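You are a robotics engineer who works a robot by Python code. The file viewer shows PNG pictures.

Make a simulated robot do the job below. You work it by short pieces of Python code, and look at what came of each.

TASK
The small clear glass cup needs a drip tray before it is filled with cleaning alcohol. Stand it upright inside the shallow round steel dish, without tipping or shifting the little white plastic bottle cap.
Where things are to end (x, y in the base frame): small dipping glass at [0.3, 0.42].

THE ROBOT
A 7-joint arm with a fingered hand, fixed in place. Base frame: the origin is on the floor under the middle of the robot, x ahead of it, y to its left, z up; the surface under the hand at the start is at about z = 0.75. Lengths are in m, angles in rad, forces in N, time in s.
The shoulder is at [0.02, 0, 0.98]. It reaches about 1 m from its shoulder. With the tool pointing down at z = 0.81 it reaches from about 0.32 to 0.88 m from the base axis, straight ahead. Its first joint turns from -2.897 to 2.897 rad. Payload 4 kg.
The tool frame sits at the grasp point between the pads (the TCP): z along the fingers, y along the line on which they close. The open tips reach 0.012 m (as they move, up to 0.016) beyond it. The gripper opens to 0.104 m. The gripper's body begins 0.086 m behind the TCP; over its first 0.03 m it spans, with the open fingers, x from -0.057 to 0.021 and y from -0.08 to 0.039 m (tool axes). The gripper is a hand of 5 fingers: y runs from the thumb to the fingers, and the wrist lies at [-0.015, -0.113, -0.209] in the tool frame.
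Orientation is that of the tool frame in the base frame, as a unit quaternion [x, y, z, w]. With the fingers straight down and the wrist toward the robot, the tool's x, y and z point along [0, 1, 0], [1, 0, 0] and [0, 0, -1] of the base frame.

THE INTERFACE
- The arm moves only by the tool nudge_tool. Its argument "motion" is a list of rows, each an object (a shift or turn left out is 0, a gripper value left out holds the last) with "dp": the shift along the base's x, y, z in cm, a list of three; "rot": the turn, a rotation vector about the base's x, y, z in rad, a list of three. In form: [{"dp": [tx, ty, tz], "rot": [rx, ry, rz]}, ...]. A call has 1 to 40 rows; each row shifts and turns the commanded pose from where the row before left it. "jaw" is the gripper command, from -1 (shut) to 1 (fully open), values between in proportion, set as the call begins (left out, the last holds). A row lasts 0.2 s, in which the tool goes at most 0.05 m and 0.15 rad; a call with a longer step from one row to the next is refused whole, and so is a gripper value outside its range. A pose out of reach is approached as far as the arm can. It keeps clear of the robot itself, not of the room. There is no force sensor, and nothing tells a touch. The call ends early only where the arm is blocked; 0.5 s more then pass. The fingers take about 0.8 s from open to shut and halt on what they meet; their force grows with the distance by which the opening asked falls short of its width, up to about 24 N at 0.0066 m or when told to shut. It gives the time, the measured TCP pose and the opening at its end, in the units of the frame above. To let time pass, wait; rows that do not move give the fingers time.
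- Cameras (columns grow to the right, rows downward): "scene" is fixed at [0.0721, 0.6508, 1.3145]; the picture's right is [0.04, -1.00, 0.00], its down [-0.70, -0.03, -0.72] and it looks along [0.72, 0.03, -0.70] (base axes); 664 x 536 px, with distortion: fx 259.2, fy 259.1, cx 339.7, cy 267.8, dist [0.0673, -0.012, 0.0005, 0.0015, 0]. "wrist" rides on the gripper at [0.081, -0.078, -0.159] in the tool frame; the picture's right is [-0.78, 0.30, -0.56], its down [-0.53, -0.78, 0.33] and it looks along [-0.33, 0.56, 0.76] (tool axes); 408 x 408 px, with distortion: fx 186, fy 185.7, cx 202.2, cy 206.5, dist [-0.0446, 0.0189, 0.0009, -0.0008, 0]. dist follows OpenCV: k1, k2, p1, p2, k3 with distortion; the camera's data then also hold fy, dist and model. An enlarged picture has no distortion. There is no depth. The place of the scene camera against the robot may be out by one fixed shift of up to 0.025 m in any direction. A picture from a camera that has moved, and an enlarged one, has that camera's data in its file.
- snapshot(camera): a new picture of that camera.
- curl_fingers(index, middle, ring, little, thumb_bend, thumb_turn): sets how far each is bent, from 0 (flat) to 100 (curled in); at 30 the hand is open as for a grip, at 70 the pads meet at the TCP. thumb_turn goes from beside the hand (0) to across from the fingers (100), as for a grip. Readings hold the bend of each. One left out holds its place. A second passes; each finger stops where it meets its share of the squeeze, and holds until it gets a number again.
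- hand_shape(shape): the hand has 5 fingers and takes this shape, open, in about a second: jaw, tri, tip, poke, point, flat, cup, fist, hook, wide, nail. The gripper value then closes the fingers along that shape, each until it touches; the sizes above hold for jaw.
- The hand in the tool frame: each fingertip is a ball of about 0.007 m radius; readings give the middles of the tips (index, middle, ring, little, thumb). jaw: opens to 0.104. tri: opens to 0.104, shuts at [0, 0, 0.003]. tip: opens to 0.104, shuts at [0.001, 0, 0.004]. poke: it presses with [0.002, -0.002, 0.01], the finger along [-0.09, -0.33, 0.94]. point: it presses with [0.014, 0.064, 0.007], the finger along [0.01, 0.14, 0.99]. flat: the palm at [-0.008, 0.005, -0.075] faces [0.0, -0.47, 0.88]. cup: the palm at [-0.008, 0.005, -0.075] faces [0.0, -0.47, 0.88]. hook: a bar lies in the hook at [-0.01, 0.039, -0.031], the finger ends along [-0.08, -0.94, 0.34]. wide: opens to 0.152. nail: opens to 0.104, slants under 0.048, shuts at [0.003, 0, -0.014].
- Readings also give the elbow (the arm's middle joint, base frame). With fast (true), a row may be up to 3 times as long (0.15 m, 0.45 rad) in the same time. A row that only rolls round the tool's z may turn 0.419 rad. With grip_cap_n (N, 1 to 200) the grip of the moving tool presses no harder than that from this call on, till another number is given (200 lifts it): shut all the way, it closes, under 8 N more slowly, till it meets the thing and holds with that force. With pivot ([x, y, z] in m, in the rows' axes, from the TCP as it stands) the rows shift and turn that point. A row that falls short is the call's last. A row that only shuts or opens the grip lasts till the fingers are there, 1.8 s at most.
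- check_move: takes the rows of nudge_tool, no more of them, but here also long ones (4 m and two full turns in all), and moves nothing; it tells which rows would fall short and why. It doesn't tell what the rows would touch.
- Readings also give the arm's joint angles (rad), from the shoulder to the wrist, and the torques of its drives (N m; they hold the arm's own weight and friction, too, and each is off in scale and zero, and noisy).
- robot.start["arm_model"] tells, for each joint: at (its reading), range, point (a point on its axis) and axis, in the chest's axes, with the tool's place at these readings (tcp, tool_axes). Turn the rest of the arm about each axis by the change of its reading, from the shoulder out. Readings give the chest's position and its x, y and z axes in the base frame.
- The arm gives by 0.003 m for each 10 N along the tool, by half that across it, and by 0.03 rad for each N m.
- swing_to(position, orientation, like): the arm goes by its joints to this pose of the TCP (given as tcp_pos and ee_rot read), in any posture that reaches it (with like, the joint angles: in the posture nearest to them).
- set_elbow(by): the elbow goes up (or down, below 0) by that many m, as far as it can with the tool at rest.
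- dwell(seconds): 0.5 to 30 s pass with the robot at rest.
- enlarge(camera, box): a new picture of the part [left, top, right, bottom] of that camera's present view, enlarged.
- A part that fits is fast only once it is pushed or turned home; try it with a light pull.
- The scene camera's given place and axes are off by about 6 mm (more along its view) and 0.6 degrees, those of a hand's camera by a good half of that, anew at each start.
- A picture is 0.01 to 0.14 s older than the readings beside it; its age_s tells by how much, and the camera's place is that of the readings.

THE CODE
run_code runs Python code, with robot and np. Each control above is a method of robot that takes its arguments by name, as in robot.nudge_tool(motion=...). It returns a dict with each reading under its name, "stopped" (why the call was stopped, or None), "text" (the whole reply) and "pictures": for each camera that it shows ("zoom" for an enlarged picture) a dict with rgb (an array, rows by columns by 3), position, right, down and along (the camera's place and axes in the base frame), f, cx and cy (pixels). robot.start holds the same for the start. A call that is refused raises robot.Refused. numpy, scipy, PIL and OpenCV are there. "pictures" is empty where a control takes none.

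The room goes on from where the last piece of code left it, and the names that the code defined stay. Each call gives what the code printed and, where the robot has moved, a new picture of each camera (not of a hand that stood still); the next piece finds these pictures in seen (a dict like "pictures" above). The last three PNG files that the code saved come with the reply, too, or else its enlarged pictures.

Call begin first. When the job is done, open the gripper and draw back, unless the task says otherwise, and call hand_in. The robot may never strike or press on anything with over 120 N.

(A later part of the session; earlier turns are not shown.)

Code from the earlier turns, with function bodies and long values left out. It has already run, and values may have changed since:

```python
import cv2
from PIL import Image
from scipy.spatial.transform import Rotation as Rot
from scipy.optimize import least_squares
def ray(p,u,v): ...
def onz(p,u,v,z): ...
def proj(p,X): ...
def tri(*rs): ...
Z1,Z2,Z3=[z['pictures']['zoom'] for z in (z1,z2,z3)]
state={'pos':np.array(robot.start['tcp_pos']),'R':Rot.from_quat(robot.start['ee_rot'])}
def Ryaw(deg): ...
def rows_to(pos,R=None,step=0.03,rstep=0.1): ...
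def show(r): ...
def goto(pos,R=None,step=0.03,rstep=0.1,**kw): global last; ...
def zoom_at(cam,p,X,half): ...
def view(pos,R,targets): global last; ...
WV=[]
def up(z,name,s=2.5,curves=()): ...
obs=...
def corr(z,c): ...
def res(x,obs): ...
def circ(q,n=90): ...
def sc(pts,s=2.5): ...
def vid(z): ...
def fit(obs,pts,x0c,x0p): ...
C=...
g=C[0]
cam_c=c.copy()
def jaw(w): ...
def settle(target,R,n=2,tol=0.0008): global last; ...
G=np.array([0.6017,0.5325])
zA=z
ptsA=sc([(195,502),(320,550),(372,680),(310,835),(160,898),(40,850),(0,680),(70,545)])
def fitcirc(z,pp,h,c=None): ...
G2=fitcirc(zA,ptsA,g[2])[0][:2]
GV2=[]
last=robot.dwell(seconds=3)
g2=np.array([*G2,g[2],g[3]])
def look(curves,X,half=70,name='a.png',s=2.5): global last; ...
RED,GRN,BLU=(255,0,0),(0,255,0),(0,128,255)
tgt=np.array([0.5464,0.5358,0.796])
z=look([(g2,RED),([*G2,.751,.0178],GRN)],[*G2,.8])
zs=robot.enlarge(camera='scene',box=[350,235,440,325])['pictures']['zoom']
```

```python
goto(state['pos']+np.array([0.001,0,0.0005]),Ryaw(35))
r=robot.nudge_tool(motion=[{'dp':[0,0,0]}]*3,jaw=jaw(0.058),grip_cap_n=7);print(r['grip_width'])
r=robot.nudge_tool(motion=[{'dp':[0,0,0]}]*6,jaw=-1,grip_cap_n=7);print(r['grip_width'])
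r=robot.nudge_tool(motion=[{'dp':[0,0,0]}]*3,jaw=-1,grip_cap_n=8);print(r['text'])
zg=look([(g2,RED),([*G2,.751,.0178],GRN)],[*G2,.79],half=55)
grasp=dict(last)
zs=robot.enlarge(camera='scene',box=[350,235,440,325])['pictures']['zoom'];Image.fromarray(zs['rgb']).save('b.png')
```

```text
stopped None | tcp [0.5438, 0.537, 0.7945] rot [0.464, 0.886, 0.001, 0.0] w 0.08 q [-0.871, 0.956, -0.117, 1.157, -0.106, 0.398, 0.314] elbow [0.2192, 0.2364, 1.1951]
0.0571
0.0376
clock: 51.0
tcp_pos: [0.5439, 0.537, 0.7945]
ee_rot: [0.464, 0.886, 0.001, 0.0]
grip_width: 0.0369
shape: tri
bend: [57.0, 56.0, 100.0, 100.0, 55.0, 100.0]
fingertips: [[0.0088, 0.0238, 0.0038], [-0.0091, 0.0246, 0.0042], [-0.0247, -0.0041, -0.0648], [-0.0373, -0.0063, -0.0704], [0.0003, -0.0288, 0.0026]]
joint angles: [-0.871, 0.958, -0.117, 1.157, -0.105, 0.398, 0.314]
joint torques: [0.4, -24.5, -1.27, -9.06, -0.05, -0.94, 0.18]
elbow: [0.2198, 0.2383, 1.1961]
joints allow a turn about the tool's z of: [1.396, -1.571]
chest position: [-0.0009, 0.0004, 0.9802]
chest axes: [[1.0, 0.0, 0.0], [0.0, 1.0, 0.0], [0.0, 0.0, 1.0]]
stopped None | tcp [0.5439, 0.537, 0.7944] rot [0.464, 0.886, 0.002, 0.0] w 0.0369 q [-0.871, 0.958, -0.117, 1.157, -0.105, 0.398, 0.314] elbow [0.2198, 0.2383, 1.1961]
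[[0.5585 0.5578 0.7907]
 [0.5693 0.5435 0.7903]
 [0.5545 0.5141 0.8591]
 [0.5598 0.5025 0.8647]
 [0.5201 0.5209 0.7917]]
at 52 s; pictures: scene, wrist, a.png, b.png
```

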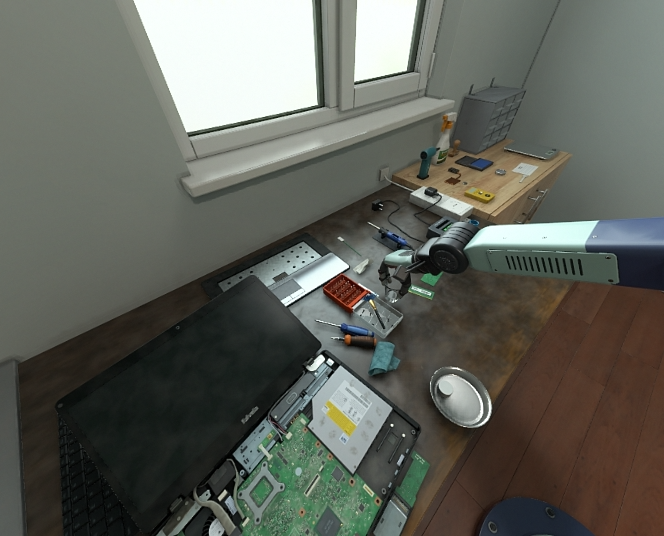

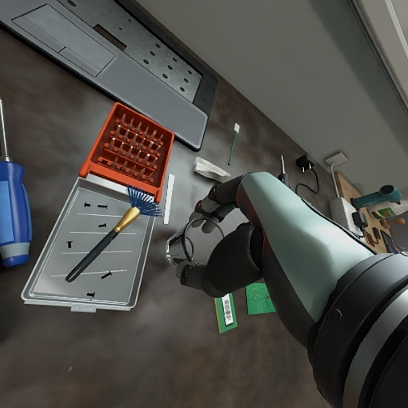

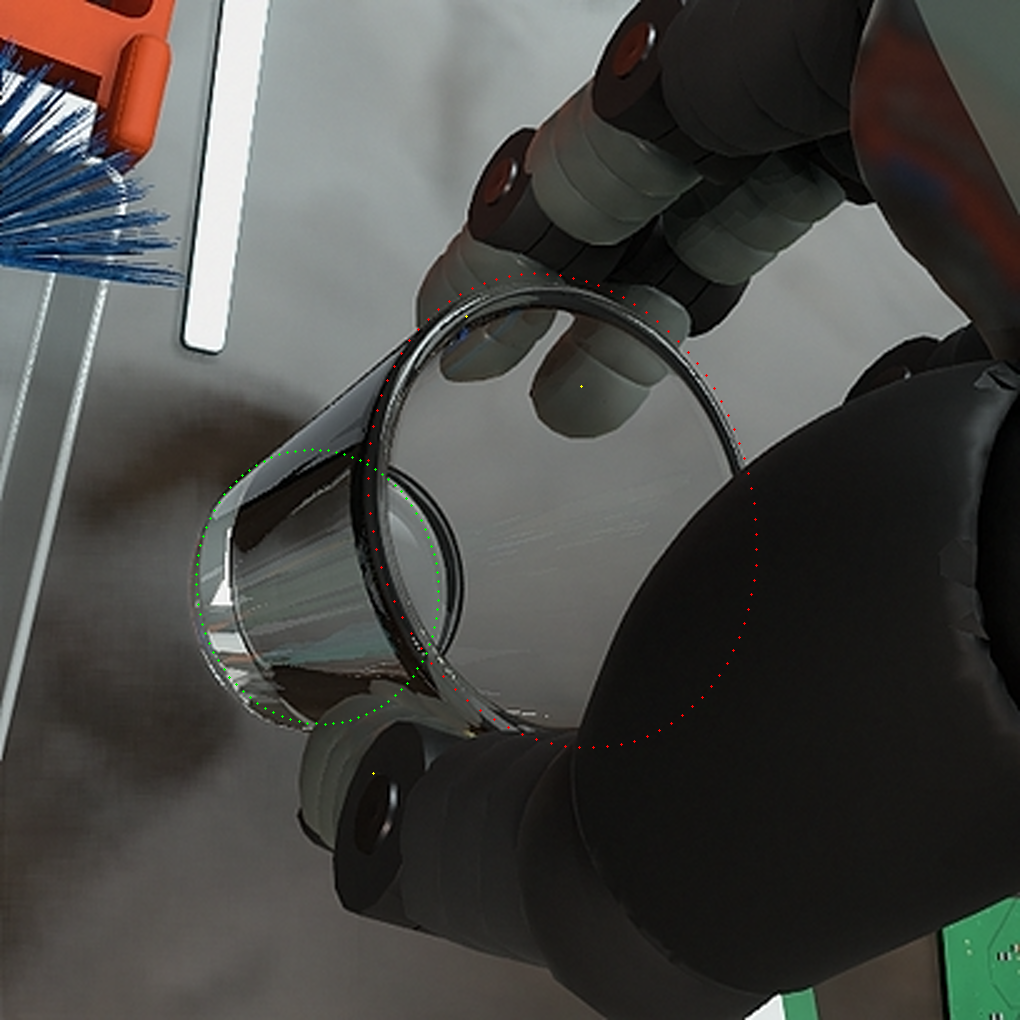

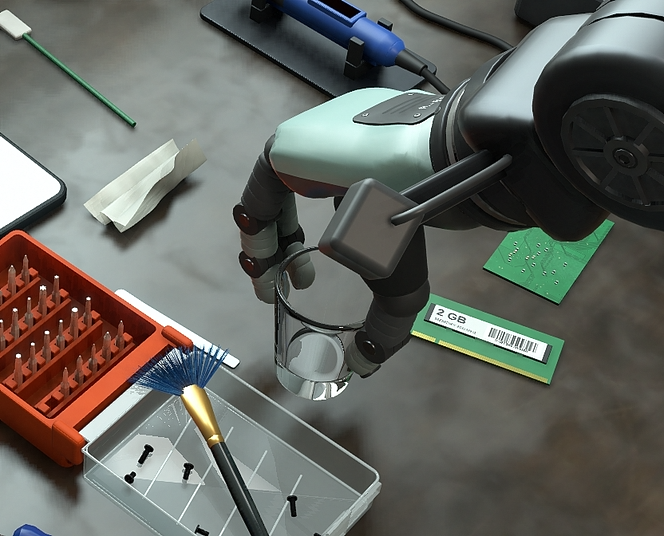

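```python
goto(state['pos']+np.array([0,0,0.016]),Ryaw(35),step=0.004)
goto(state['pos']+np.array([0,0,0.064]),Ryaw(35),step=0.012)
last=robot.dwell(seconds=0.5)
off=np.array(last['tcp_pos'])-np.array(grasp['tcp_pos'])
gg=np.array([0.5452,0.5350,g[2],g[3]]);gg[:3]+=off
zl=look([(gg,RED),([gg[0],gg[1],.751+off[2],.0178],GRN)],gg[:3]-[0,0,0.019],half=55)
S=robot.snapshot(camera='scene')['pictures']['scene']
zs=zoom_at('scene',S,gg[:3]-[0,-0.012,0.03],45);Image.fromarray(zs['rgb']).save('b.png')
```

```text
stopped None | tcp [0.5454, 0.536, 0.8105] rot [0.464, 0.886, 0.002, 0.0] w 0.0369 q [-0.867, 0.934, -0.113, 1.155, -0.105, 0.424, 0.307] elbow [0.2177, 0.2328, 1.2075]
stopped None | tcp [0.5455, 0.5363, 0.8766] rot [0.464, 0.886, 0.001, 0.0] w 0.0369 q [-0.859, 0.85, -0.098, 1.117, -0.103, 0.543, 0.284] elbow [0.2072, 0.2152, 1.2323]
stopped None | tcp [0.5456, 0.536, 0.8768] rot [0.464, 0.886, 0.001, 0.0] w 0.0369 q [-0.857, 0.85, -0.098, 1.117, -0.103, 0.543, 0.283] elbow [0.2072, 0.2152, 1.2323]
[[0.5602 0.5568 0.8731]
 [0.571  0.5425 0.8726]
 [0.5562 0.5132 0.9416]
 [0.5616 0.5016 0.9472]
 [0.5218 0.5198 0.8741]]
at 56 s; pictures: scene, wrist, a.png, b.png
```

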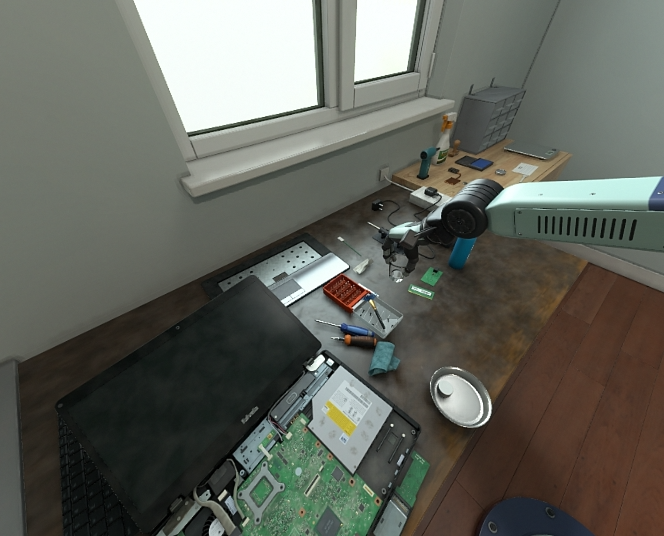

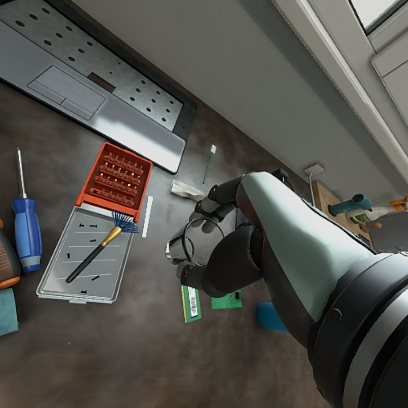

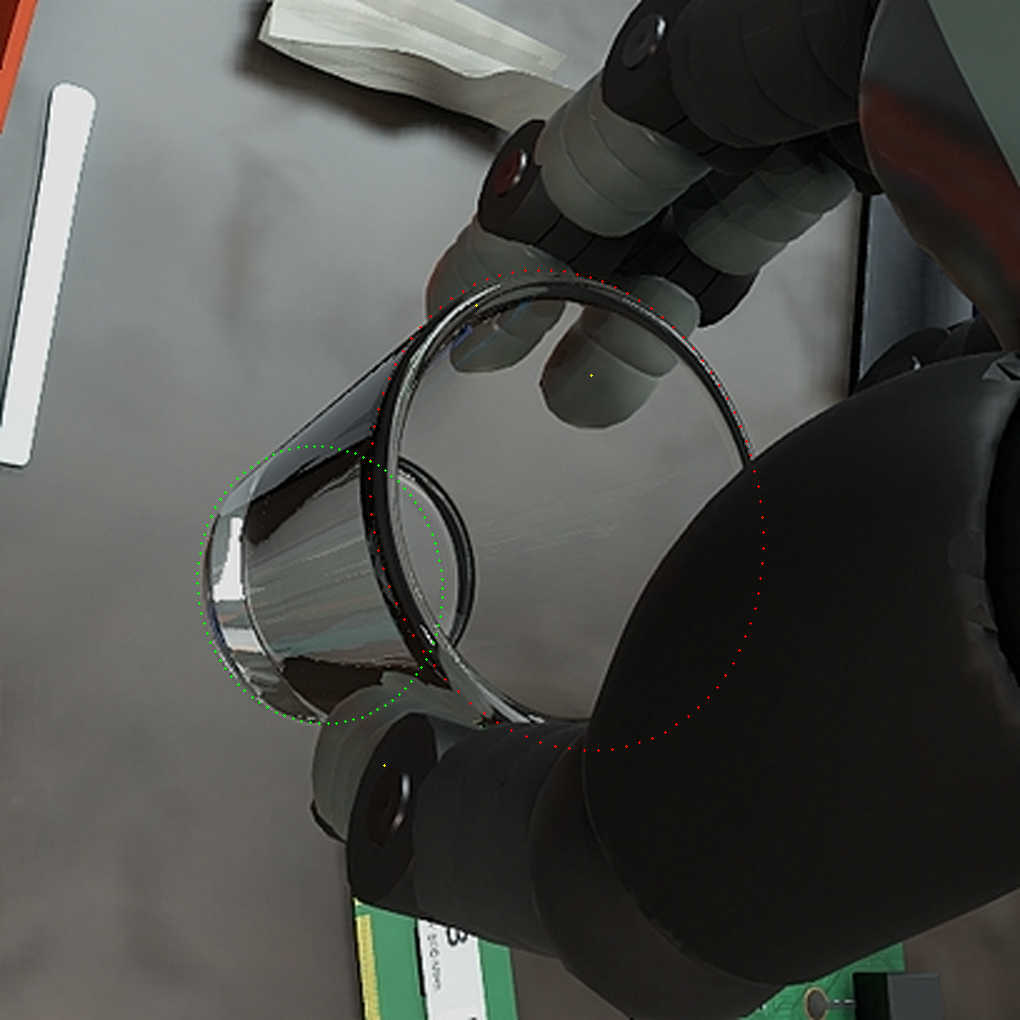

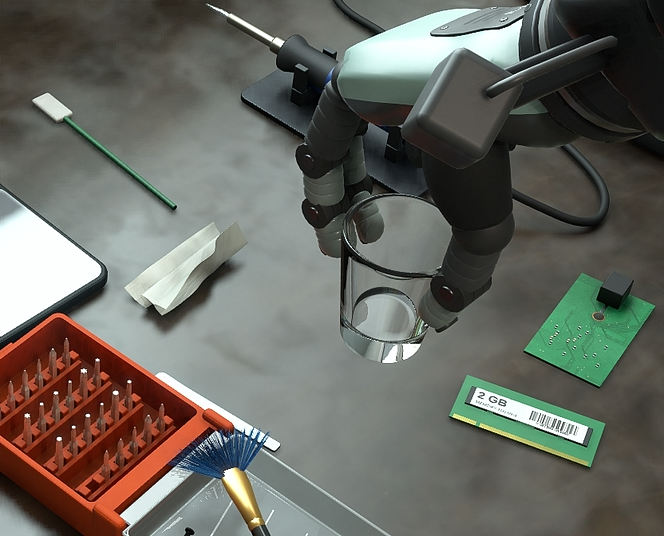

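```python
goto([0.335,0.405,0.877],Ryaw(35),step=0.02)
D=dict(zip(obs,C))
zd=look([(D['drim'],RED),(D['cap'],RED),(D['flat'],BLU)],[.29,.432,.775],half=62)
zs=robot.enlarge(camera='scene',box=[410,345,510,445])['pictures']['zoom']
Image.fromarray(np.hstack([Z1['rgb'],zs['rgb']])).save('b.png')
```

```text
stopped None | tcp [0.3365, 0.4052, 0.8747] rot [0.461, 0.887, 0.0, 0.003] w 0.0369 q [-1.328, 0.353, -0.435, 1.986, -0.297, 0.229, 0.618] elbow [0.0503, 0.1259, 1.337]
stopped None | tcp [0.3368, 0.405, 0.8746] rot [0.461, 0.887, -0.001, 0.003] w 0.0369 q [-1.326, 0.353, -0.433, 1.984, -0.295, 0.23, 0.616] elbow [0.0536, 0.1263, 1.3371]
[[0.3512 0.4259 0.8708]
 [0.3622 0.4117 0.8705]
 [0.3474 0.3827 0.9395]
 [0.3528 0.3712 0.9452]
 [0.3131 0.3887 0.872 ]]
at 59 s; pictures: scene, wrist, a.png, b.png
```

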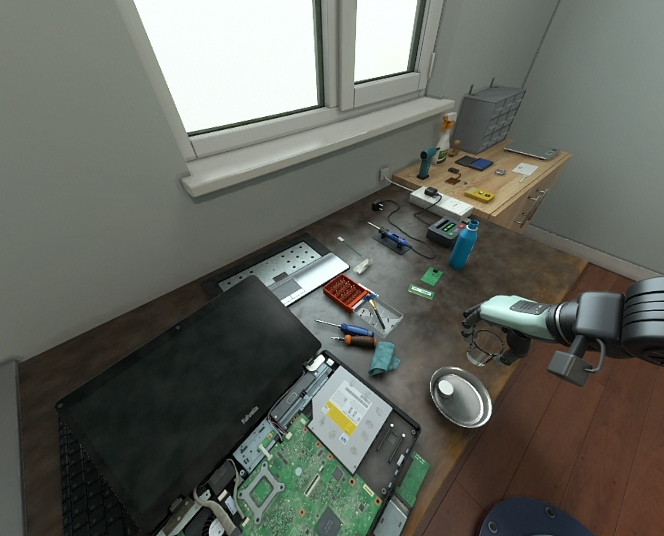

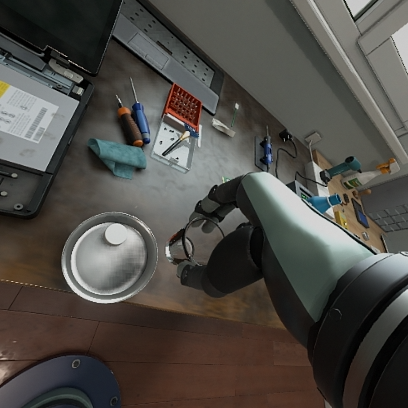

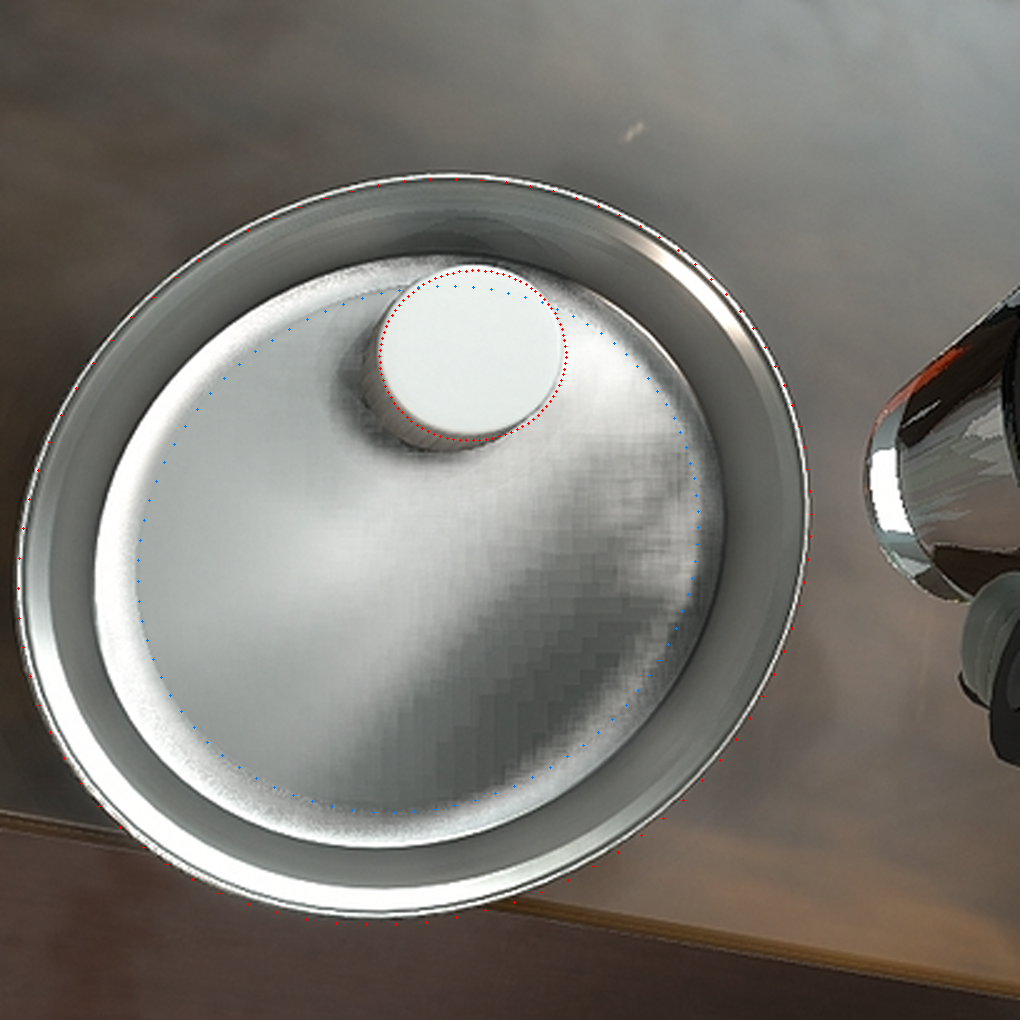

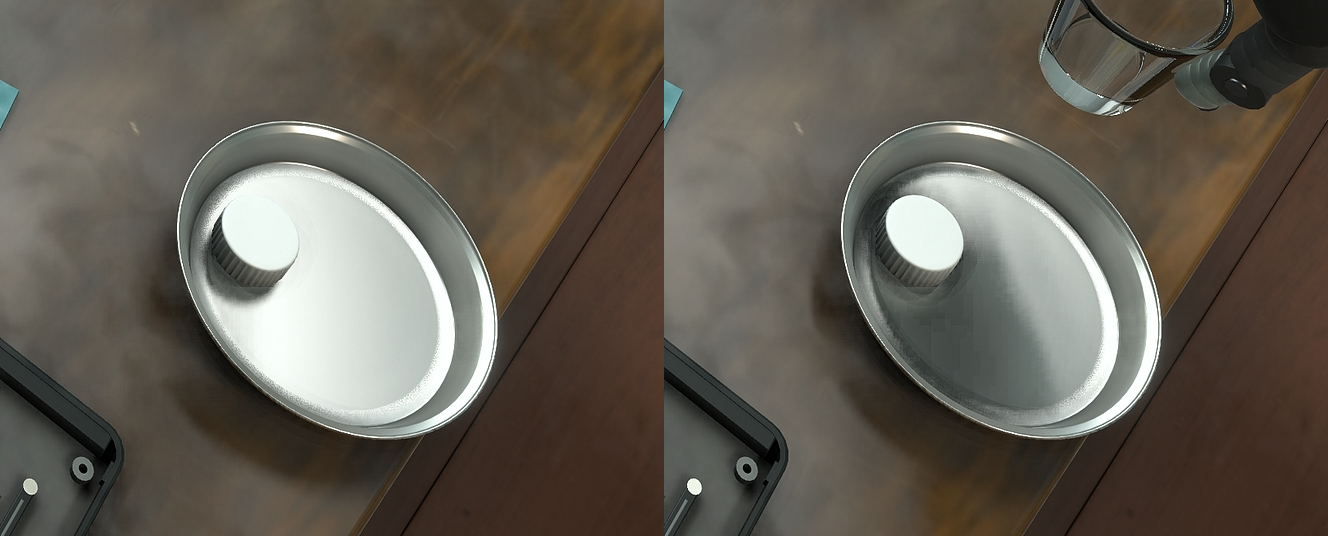

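```python
rim_g=fitcirc(zg,sc([(540,285),(640,312),(710,400),(742,465),(440,318),(385,390),(364,490),(378,590)]),g[2]);print(rim_g)
base_g=fitcirc(zg,sc([(212,505),(194,580),(205,645),(245,700),(305,729)]),0.752);print(base_g)
def tocam(z,X):
    zc=corr(z,cam_c);M=np.array([zc['right'],zc['down'],zc['along']]);return M@(np.array(X)-zc['position'])
def fromcam(z,x):
    zc=corr(z,cam_c);M=np.array([zc['right'],zc['down'],zc['along']]);return np.linalg.solve(M,x)+zc['position']
Q=np.array([onz(corr(zg,cam_c),u,v,0.752) for u,v in sc([(212,505),(194,580),(205,645),(245,700),(305,729)])])
bb=least_squares(lambda q:np.hypot(Q[:,0]-q[0],Q[:,1]-q[1])-0.0178,[.546,.535]);print(bb.x,bb.fun)
Q=np.array([onz(corr(zg,cam_c),u,v,g[2]) for u,v in sc([(540,285),(640,312),(710,400),(742,465),(440,318),(385,390),(364,490),(378,590)])])
rr=least_squares(lambda q:np.hypot(Q[:,0]-q[0],Q[:,1]-q[1])-0.025,[.546,.535]);print(rr.x,rr.fun)
bc=tocam(zg,[*bb.x,0.7512]);rc=tocam(zg,[*rr.x,g[2]])
print('now',fromcam(zd,bc),fromcam(zd,rc),last['tcp_pos'])
Rp=Ryaw(22)
goto([0.305,0.412,0.865],Rp,step=0.012,rstep=0.06)
T=np.array([0.2955,0.4170])
def look2(half=58):
    global last
    last=robot.dwell(seconds=0.5);show(last)
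    p=robot.snapshot(camera='wrist')['pictures']['wrist']
    z=zoom_at('wrist',p,np.array([.292,.43,.782]),half);zc=corr(z,cam_c)
    b,t=fromcam(z,bc),fromcam(z,rc);print('base',b,'rim',t)
    cur=[(D['drim'],RED),(D['cap'],RED),(D['flat'],BLU),([*b,.0178],GRN),([*t,.025],GRN),([b[0],b[1],D['flat'][2],.0178],(255,0,255))]
    up(z,'a.png',2.5,[(proj(zc,circ(q)),col) for q,col in cur])
    zs=robot.enlarge(camera='scene',box=[420,335,520,435])['pictures']['zoom'];Image.fromarray(zs['rgb']).resize((996,804),Image.LANCZOS).save('b.png')
    return z,zs,b,t
z,zs,b,t=look2()
goto(state['pos']+np.array([*(T-b[:2]),0.795-b[2]]),Rp,step=0.008)
z,zs,b,t=look2()
```

```text
(array([0.5456, 0.5345, 0.0252]), array([-0.2,  0.8, -0.5, -0. , -0.2, -0.1, -0. ,  0.2]))
(array([0.5464, 0.5353, 0.0186]), array([ 0.1, -0.2,  0.1,  0. , -0. ]))
[0.5455 0.5354] [ 0.0003 -0.0002 -0.0001 -0.      0.0002]
[0.5456 0.5347] [-0.0002  0.0008 -0.0004  0.0001 -0.0002 -0.0001  0.      0.0004]
now [0.3389 0.4047 0.831 ] [0.3388 0.4043 0.8888] [0.3368, 0.405, 0.8746]
stopped None | tcp [0.3069, 0.4122, 0.864] rot [0.559, 0.829, 0.0, 0.0] w 0.0369 q [-1.714, 0.442, -0.747, 1.997, -0.356, 0.318, 1.021] elbow [-0.0045, 0.1592, 1.3239]
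stopped None | tcp [0.3069, 0.4122, 0.864] rot [0.558, 0.83, 0.001, 0.0] w 0.0369 q [-1.712, 0.442, -0.745, 1.997, -0.356, 0.318, 1.019] elbow [-0.0045, 0.1592, 1.3239]
base [0.3087 0.4103 0.8195] rim [0.3086 0.4098 0.8773]
stopped None | tcp [0.2944, 0.4172, 0.8402] rot [0.558, 0.83, 0.001, 0.0] w 0.0369 q [-1.745, 0.508, -0.752, 2.011, -0.346, 0.267, 1.072] elbow [-0.0124, 0.1823, 1.3134]
stopped None | tcp [0.2945, 0.4171, 0.8402] rot [0.558, 0.83, 0.001, 0.0] w 0.0369 q [-1.745, 0.508, -0.752, 2.011, -0.346, 0.267, 1.072] elbow [-0.0124, 0.1823, 1.3134]
base [0.295  0.4164 0.795 ] rim [0.2949 0.4158 0.8528]
at 63 s; pictures: scene, wrist, a.png, b.png
```

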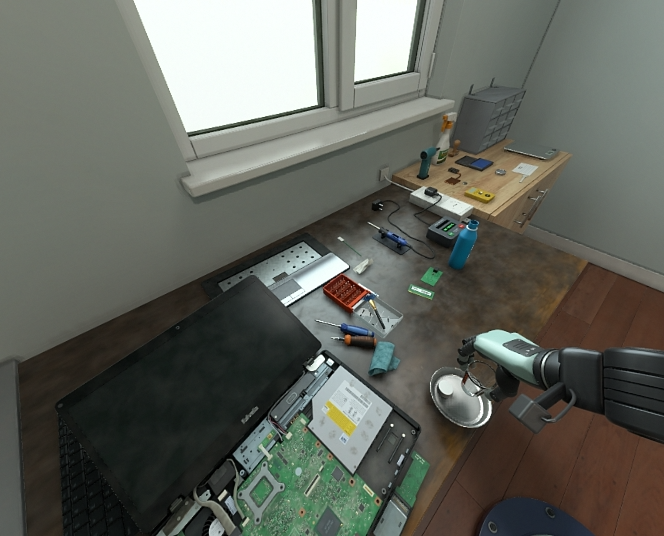

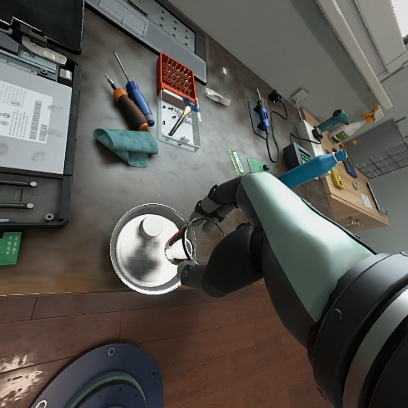

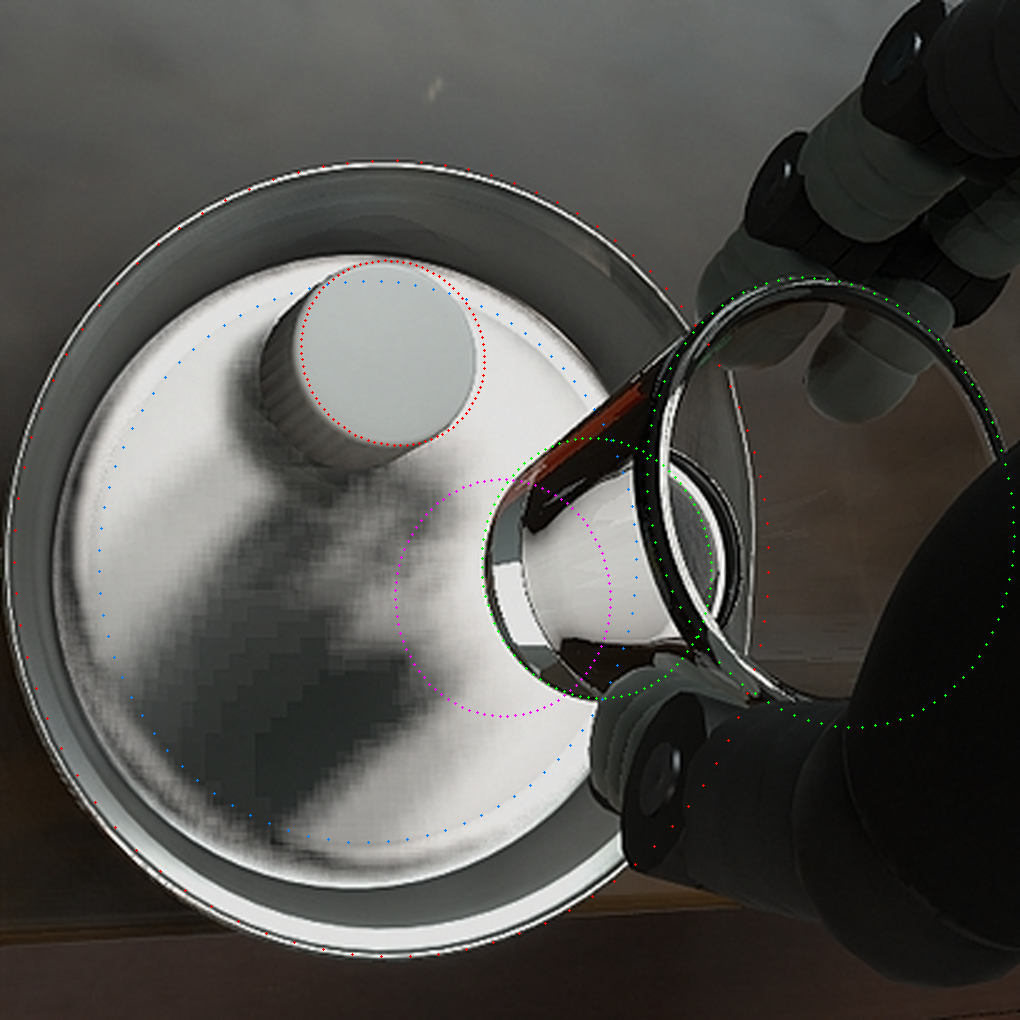

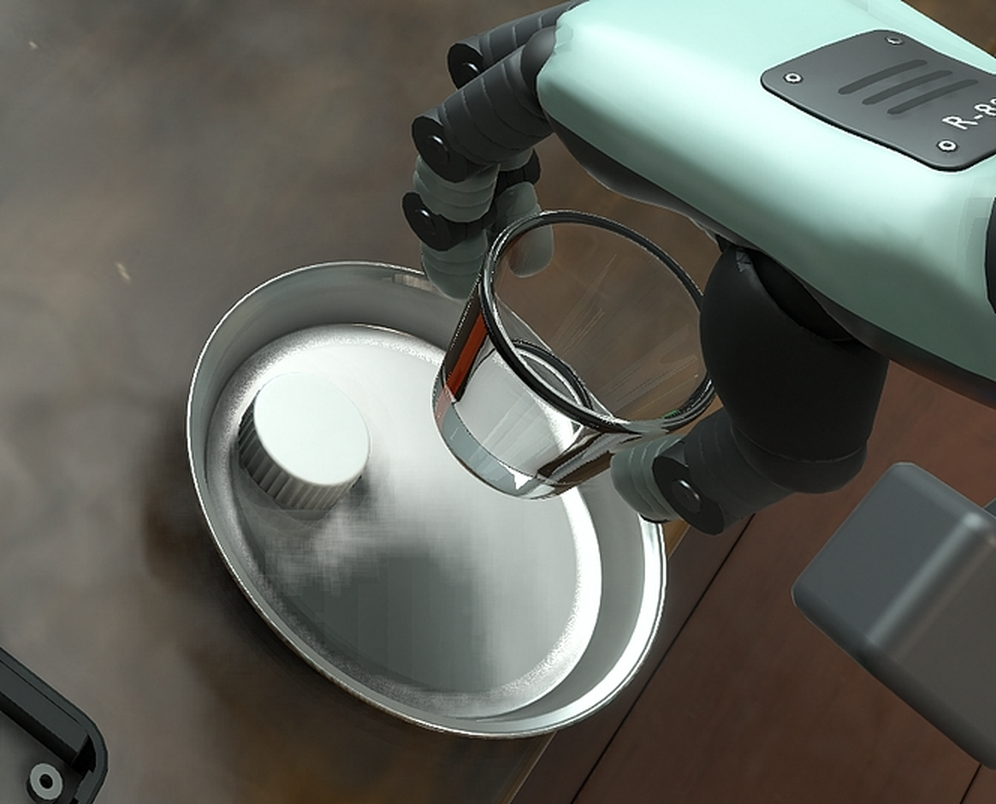

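```python
goto(state['pos']+np.array([0,0.0008,-0.025]),Rp,step=0.004)
z,zs,b,t=look2()
print(last['joint torques'],last['fingertips'])
```

```text
stopped None | tcp [0.293, 0.4189, 0.8142] rot [0.558, 0.83, 0.001, 0.0] w 0.0363 q [-1.737, 0.574, -0.742, 2.019, -0.328, 0.206, 1.094] elbow [-0.0144, 0.2002, 1.2997]
stopped None | tcp [0.293, 0.4189, 0.8142] rot [0.558, 0.83, 0.001, 0.0] w 0.036 q [-1.737, 0.574, -0.742, 2.019, -0.328, 0.206, 1.094] elbow [-0.0148, 0.2047, 1.2965]
base [0.2942 0.4169 0.7708] rim [0.2941 0.4164 0.8286]
[0.17, -14.22, -3.81, -6.95, -0.03, -0.48, 0.13] [[0.0088, 0.0238, 0.0038], [-0.0089, 0.0257, 0.0039], [-0.0247, -0.0041, -0.0648], [-0.0373, -0.0063, -0.0704], [0.0006, -0.0287, 0.0032]]
at 65 s; pictures: scene, wrist, a.png, b.png
```

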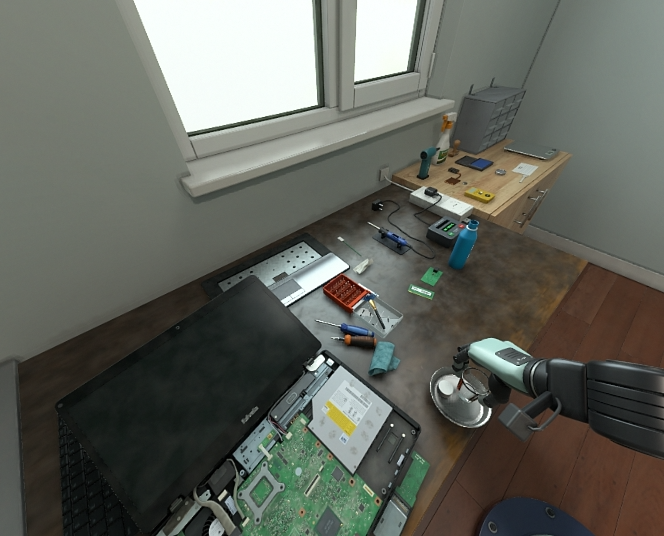

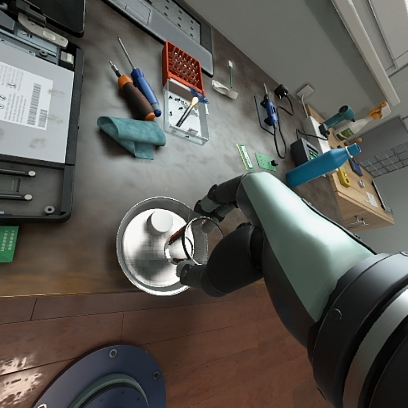

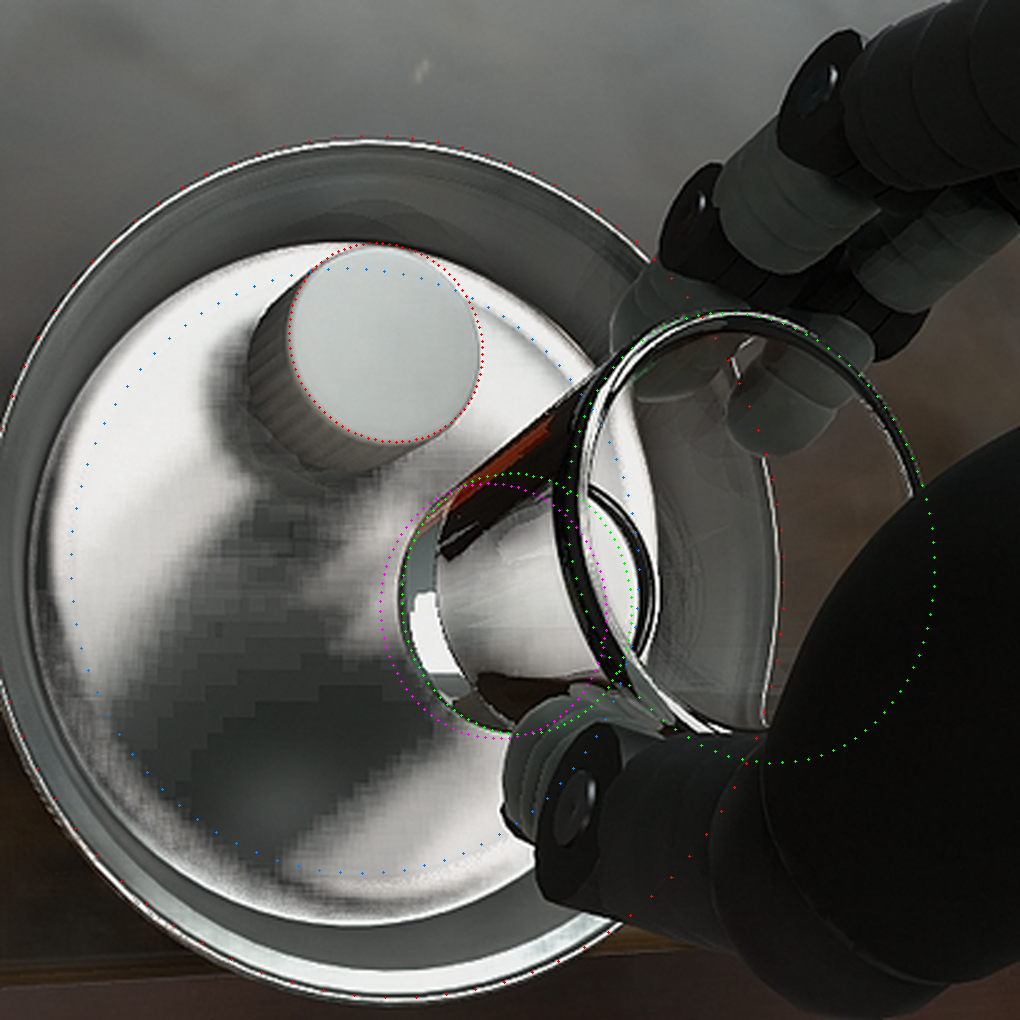

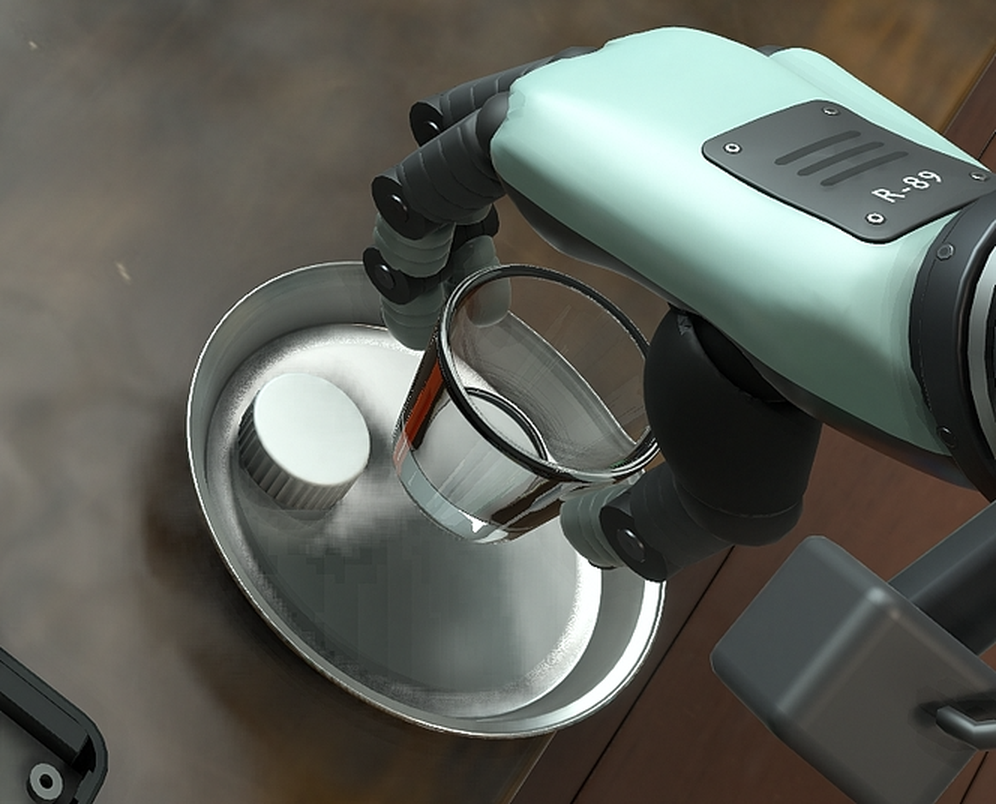

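```python
def gray(z): return cv2.GaussianBlur(cv2.cvtColor(z['rgb'],cv2.COLOR_RGB2GRAY).astype(np.float32),(0,0),1)
def track(a,b,box,m=25):
    l,t_,r_,bt=box;A=gray(a)[t_:bt,l:r_];B=gray(b)[t_-m:bt+m,l-m:r_+m]
    M=cv2.matchTemplate(B,A,cv2.TM_CCOEFF_NORMED);_,mx,_,(x,y)=cv2.minMaxLoc(M)
    def sub(p,q,r): return 0.5*(p-r)/(p-2*q+r)
    try: return np.round([x-m+sub(*M[y,x-1:x+2]),y-m+sub(*M[y-1:y+2,x]),mx],2)
    except Exception: return [x-m,y-m,mx]
zs0=zs
boxes={'rim':(292,255,375,322),'hand':(465,60,600,165),'cap':(155,245,250,340),'dish':(300,440,440,500)}
def stepdown(dz,dxy=(0,0)):
    global last
    goto(state['pos']+np.array([*dxy,-dz]),Rp,step=0.001)
    last=robot.dwell(seconds=0.5)
    zs=robot.enlarge(camera='scene',box=[420,335,520,435])['pictures']['zoom']
    p=robot.snapshot(camera='wrist')['pictures']['wrist'];p['quat']=np.array(last['ee_rot'])
    print('  base',fromcam(p,bc),{k:track(zs0,zs,v) for k,v in boxes.items()},last['joint torques'])
    return zs
stepdown(0.003,(0.0008,0));stepdown(0.002);stepdown(0.0015)
z,zs,b,t=look2()
```

```text
stopped None | tcp [0.295, 0.4193, 0.8113] rot [0.558, 0.83, 0.001, 0.0] w 0.036 q [-1.731, 0.583, -0.738, 2.018, -0.326, 0.197, 1.096] elbow [-0.014, 0.2084, 1.2978]
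  base [0.2951 0.4172 0.7672] {'rim': array([-4.19,  0.29,  0.93]), 'hand': array([-7.38,  2.45,  0.99]), 'cap': array([ 0.03, -0.09,  0.99]), 'dish': array([0.05, 0.02, 1.  ])} [-0.15, -14.18, -3.91, -6.78, -0.09, -0.45, 0.09]
stopped None | tcp [0.2959, 0.4185, 0.8102] rot [0.558, 0.83, 0.001, 0.0] w 0.036 q [-1.726, 0.586, -0.737, 2.018, -0.326, 0.194, 1.094] elbow [-0.0114, 0.2084, 1.2945]
  base [0.2963 0.418  0.7649] {'rim': array([-6.32, -0.69,  0.88]), 'hand': array([-10.28,   1.89,   0.99]), 'cap': array([ 0.05, -0.05,  0.97]), 'dish': array([0.06, 0.02, 1.  ])} [0.07, -14.29, -3.83, -6.55, -0.09, -0.47, 0.14]
stopped None | tcp [0.2958, 0.4204, 0.8089] rot [0.558, 0.83, 0.001, 0.0] w 0.036 q [-1.726, 0.59, -0.735, 2.018, -0.325, 0.19, 1.096] elbow [-0.0128, 0.2083, 1.2973]
  base [0.2963 0.4176 0.7639] {'rim': array([-6.87, -0.2 ,  0.79]), 'hand': array([-12.79,   3.06,   0.99]), 'cap': array([ 0.06, -0.04,  0.97]), 'dish': array([0.05, 0.02, 1.  ])} [0.02, -12.98, -3.65, -5.56, 0.0, -0.3, 0.19]
stopped None | tcp [0.2958, 0.4204, 0.8087] rot [0.558, 0.83, 0.001, 0.0] w 0.036 q [-1.726, 0.59, -0.735, 2.018, -0.325, 0.19, 1.096] elbow [-0.0128, 0.2083, 1.2973]
base [0.2963 0.4176 0.7639] rim [0.2963 0.4169 0.8217]
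at 69 s; pictures: scene, wrist, a.png, b.png
```

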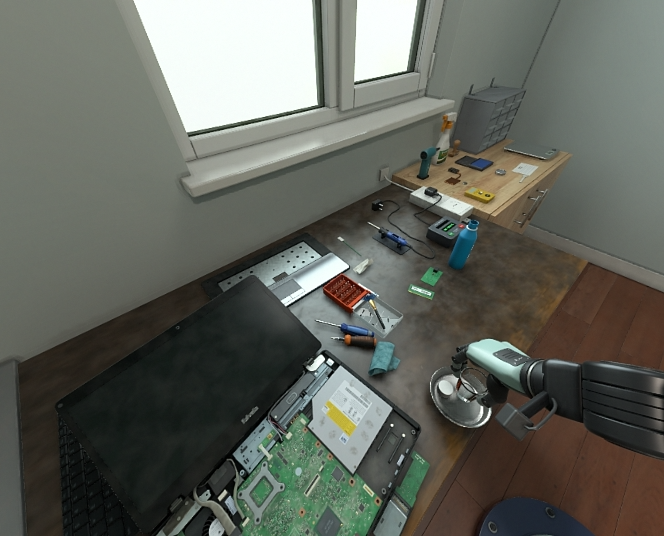

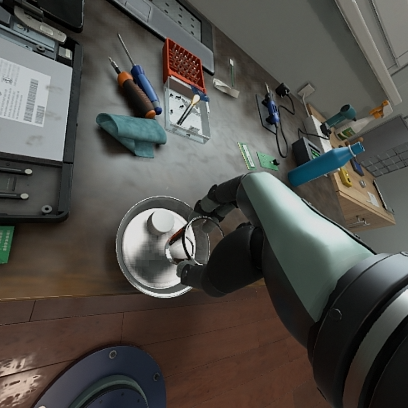

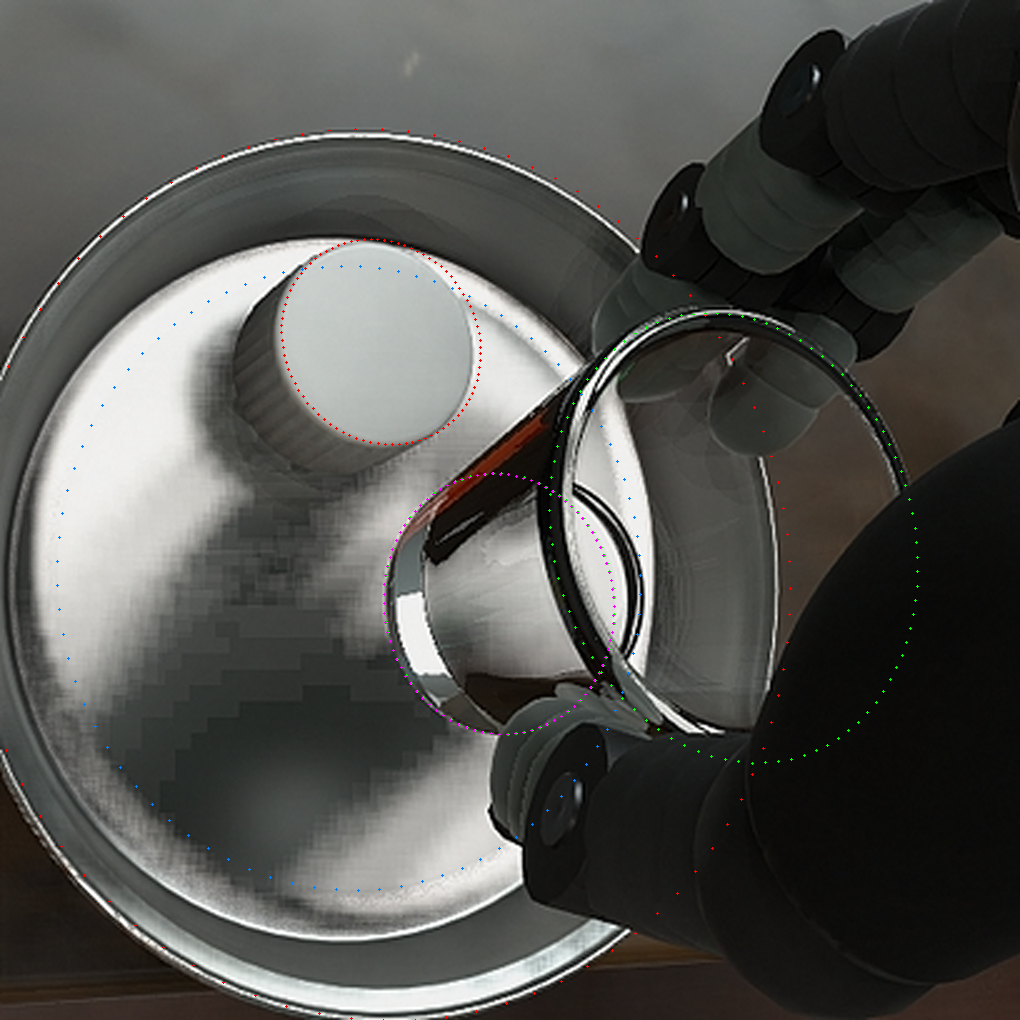

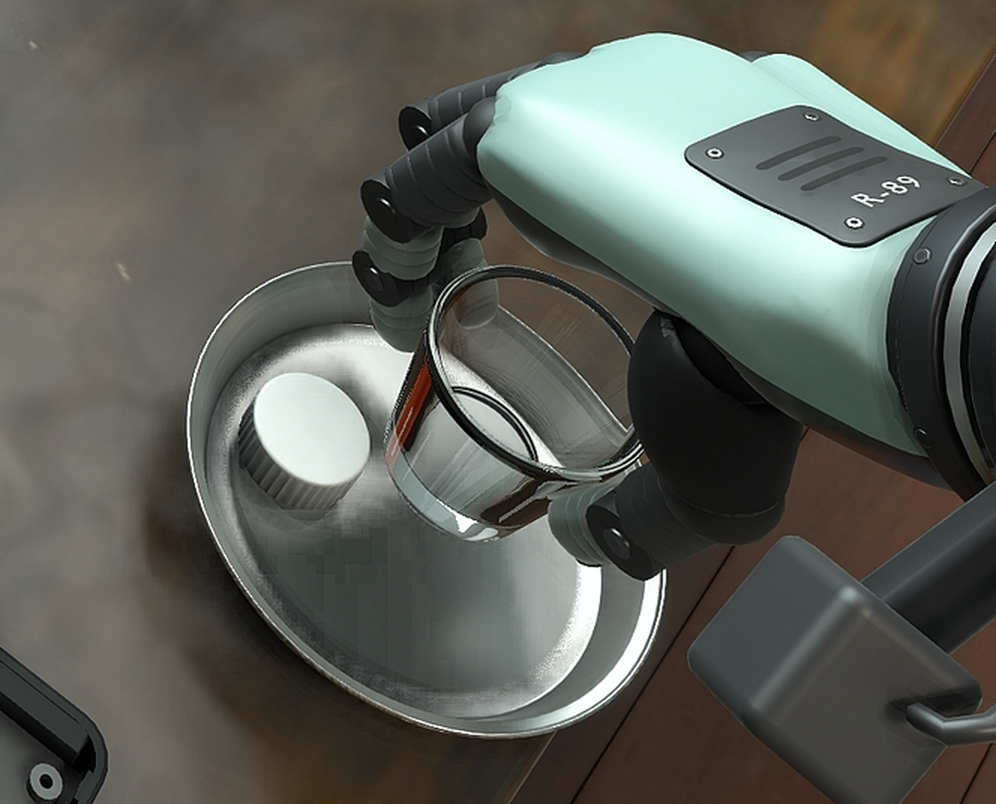

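```python
zs0=zs
for w in (0.042,0.050,0.060,0.074):
    r=robot.nudge_tool(motion=[{'dp':[0,0,0]}]*3,jaw=jaw(w));print(r['grip_width'],r['fingertips'],r['joint torques'])
z,zs,b,t=look2()
print({k:track(zs0,zs,v) for k,v in boxes.items()})
```

```text
0.0411 [[0.0094, 0.028, 0.0037], [-0.0092, 0.0285, 0.0033], [-0.0246, -0.0062, -0.0575], [-0.0357, -0.0075, -0.0631], [0.0008, -0.0298, 0.0031]] [0.22, -14.53, -4.11, -6.48, -0.06, -0.44, 0.13]
0.0496 [[0.0093, 0.0319, 0.0038], [-0.0088, 0.0323, 0.0041], [-0.0253, -0.0062, -0.0554], [-0.0365, -0.0081, -0.062], [0.0003, -0.033, 0.0032]] [0.15, -14.39, -4.04, -6.5, -0.1, -0.41, 0.17]
0.0594 [[0.0094, 0.0366, 0.0038], [-0.0089, 0.0366, 0.0039], [-0.0253, -0.0062, -0.0554], [-0.0365, -0.0081, -0.062], [0.0, -0.038, 0.0033]] [-0.1, -14.11, -3.85, -6.34, -0.07, -0.49, 0.17]
0.0753 [[0.0085, 0.0439, 0.0037], [-0.0084, 0.0436, 0.0038], [-0.0253, -0.0062, -0.0554], [-0.0365, -0.0081, -0.062], [0.0, -0.0449, 0.0028]] [0.14, -14.38, -3.92, -6.46, -0.05, -0.49, 0.14]
stopped None | tcp [0.2945, 0.419, 0.8083] rot [0.558, 0.83, 0.001, 0.0] w 0.0753 q [-1.726, 0.593, -0.735, 2.018, -0.325, 0.188, 1.096] elbow [-0.0129, 0.209, 1.2958]
base [0.2978 0.4175 0.7637] rim [0.2979 0.4168 0.8215]
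{'rim': array([-2.32, -2.68,  0.97]), 'hand': array([-1.63,  1.1 ,  1.  ]), 'cap': array([0.13, 1.2 , 0.87]), 'dish': array([-0.02,  0.02,  0.99])}
at 74 s; pictures: scene, wrist, a.png, b.png
```

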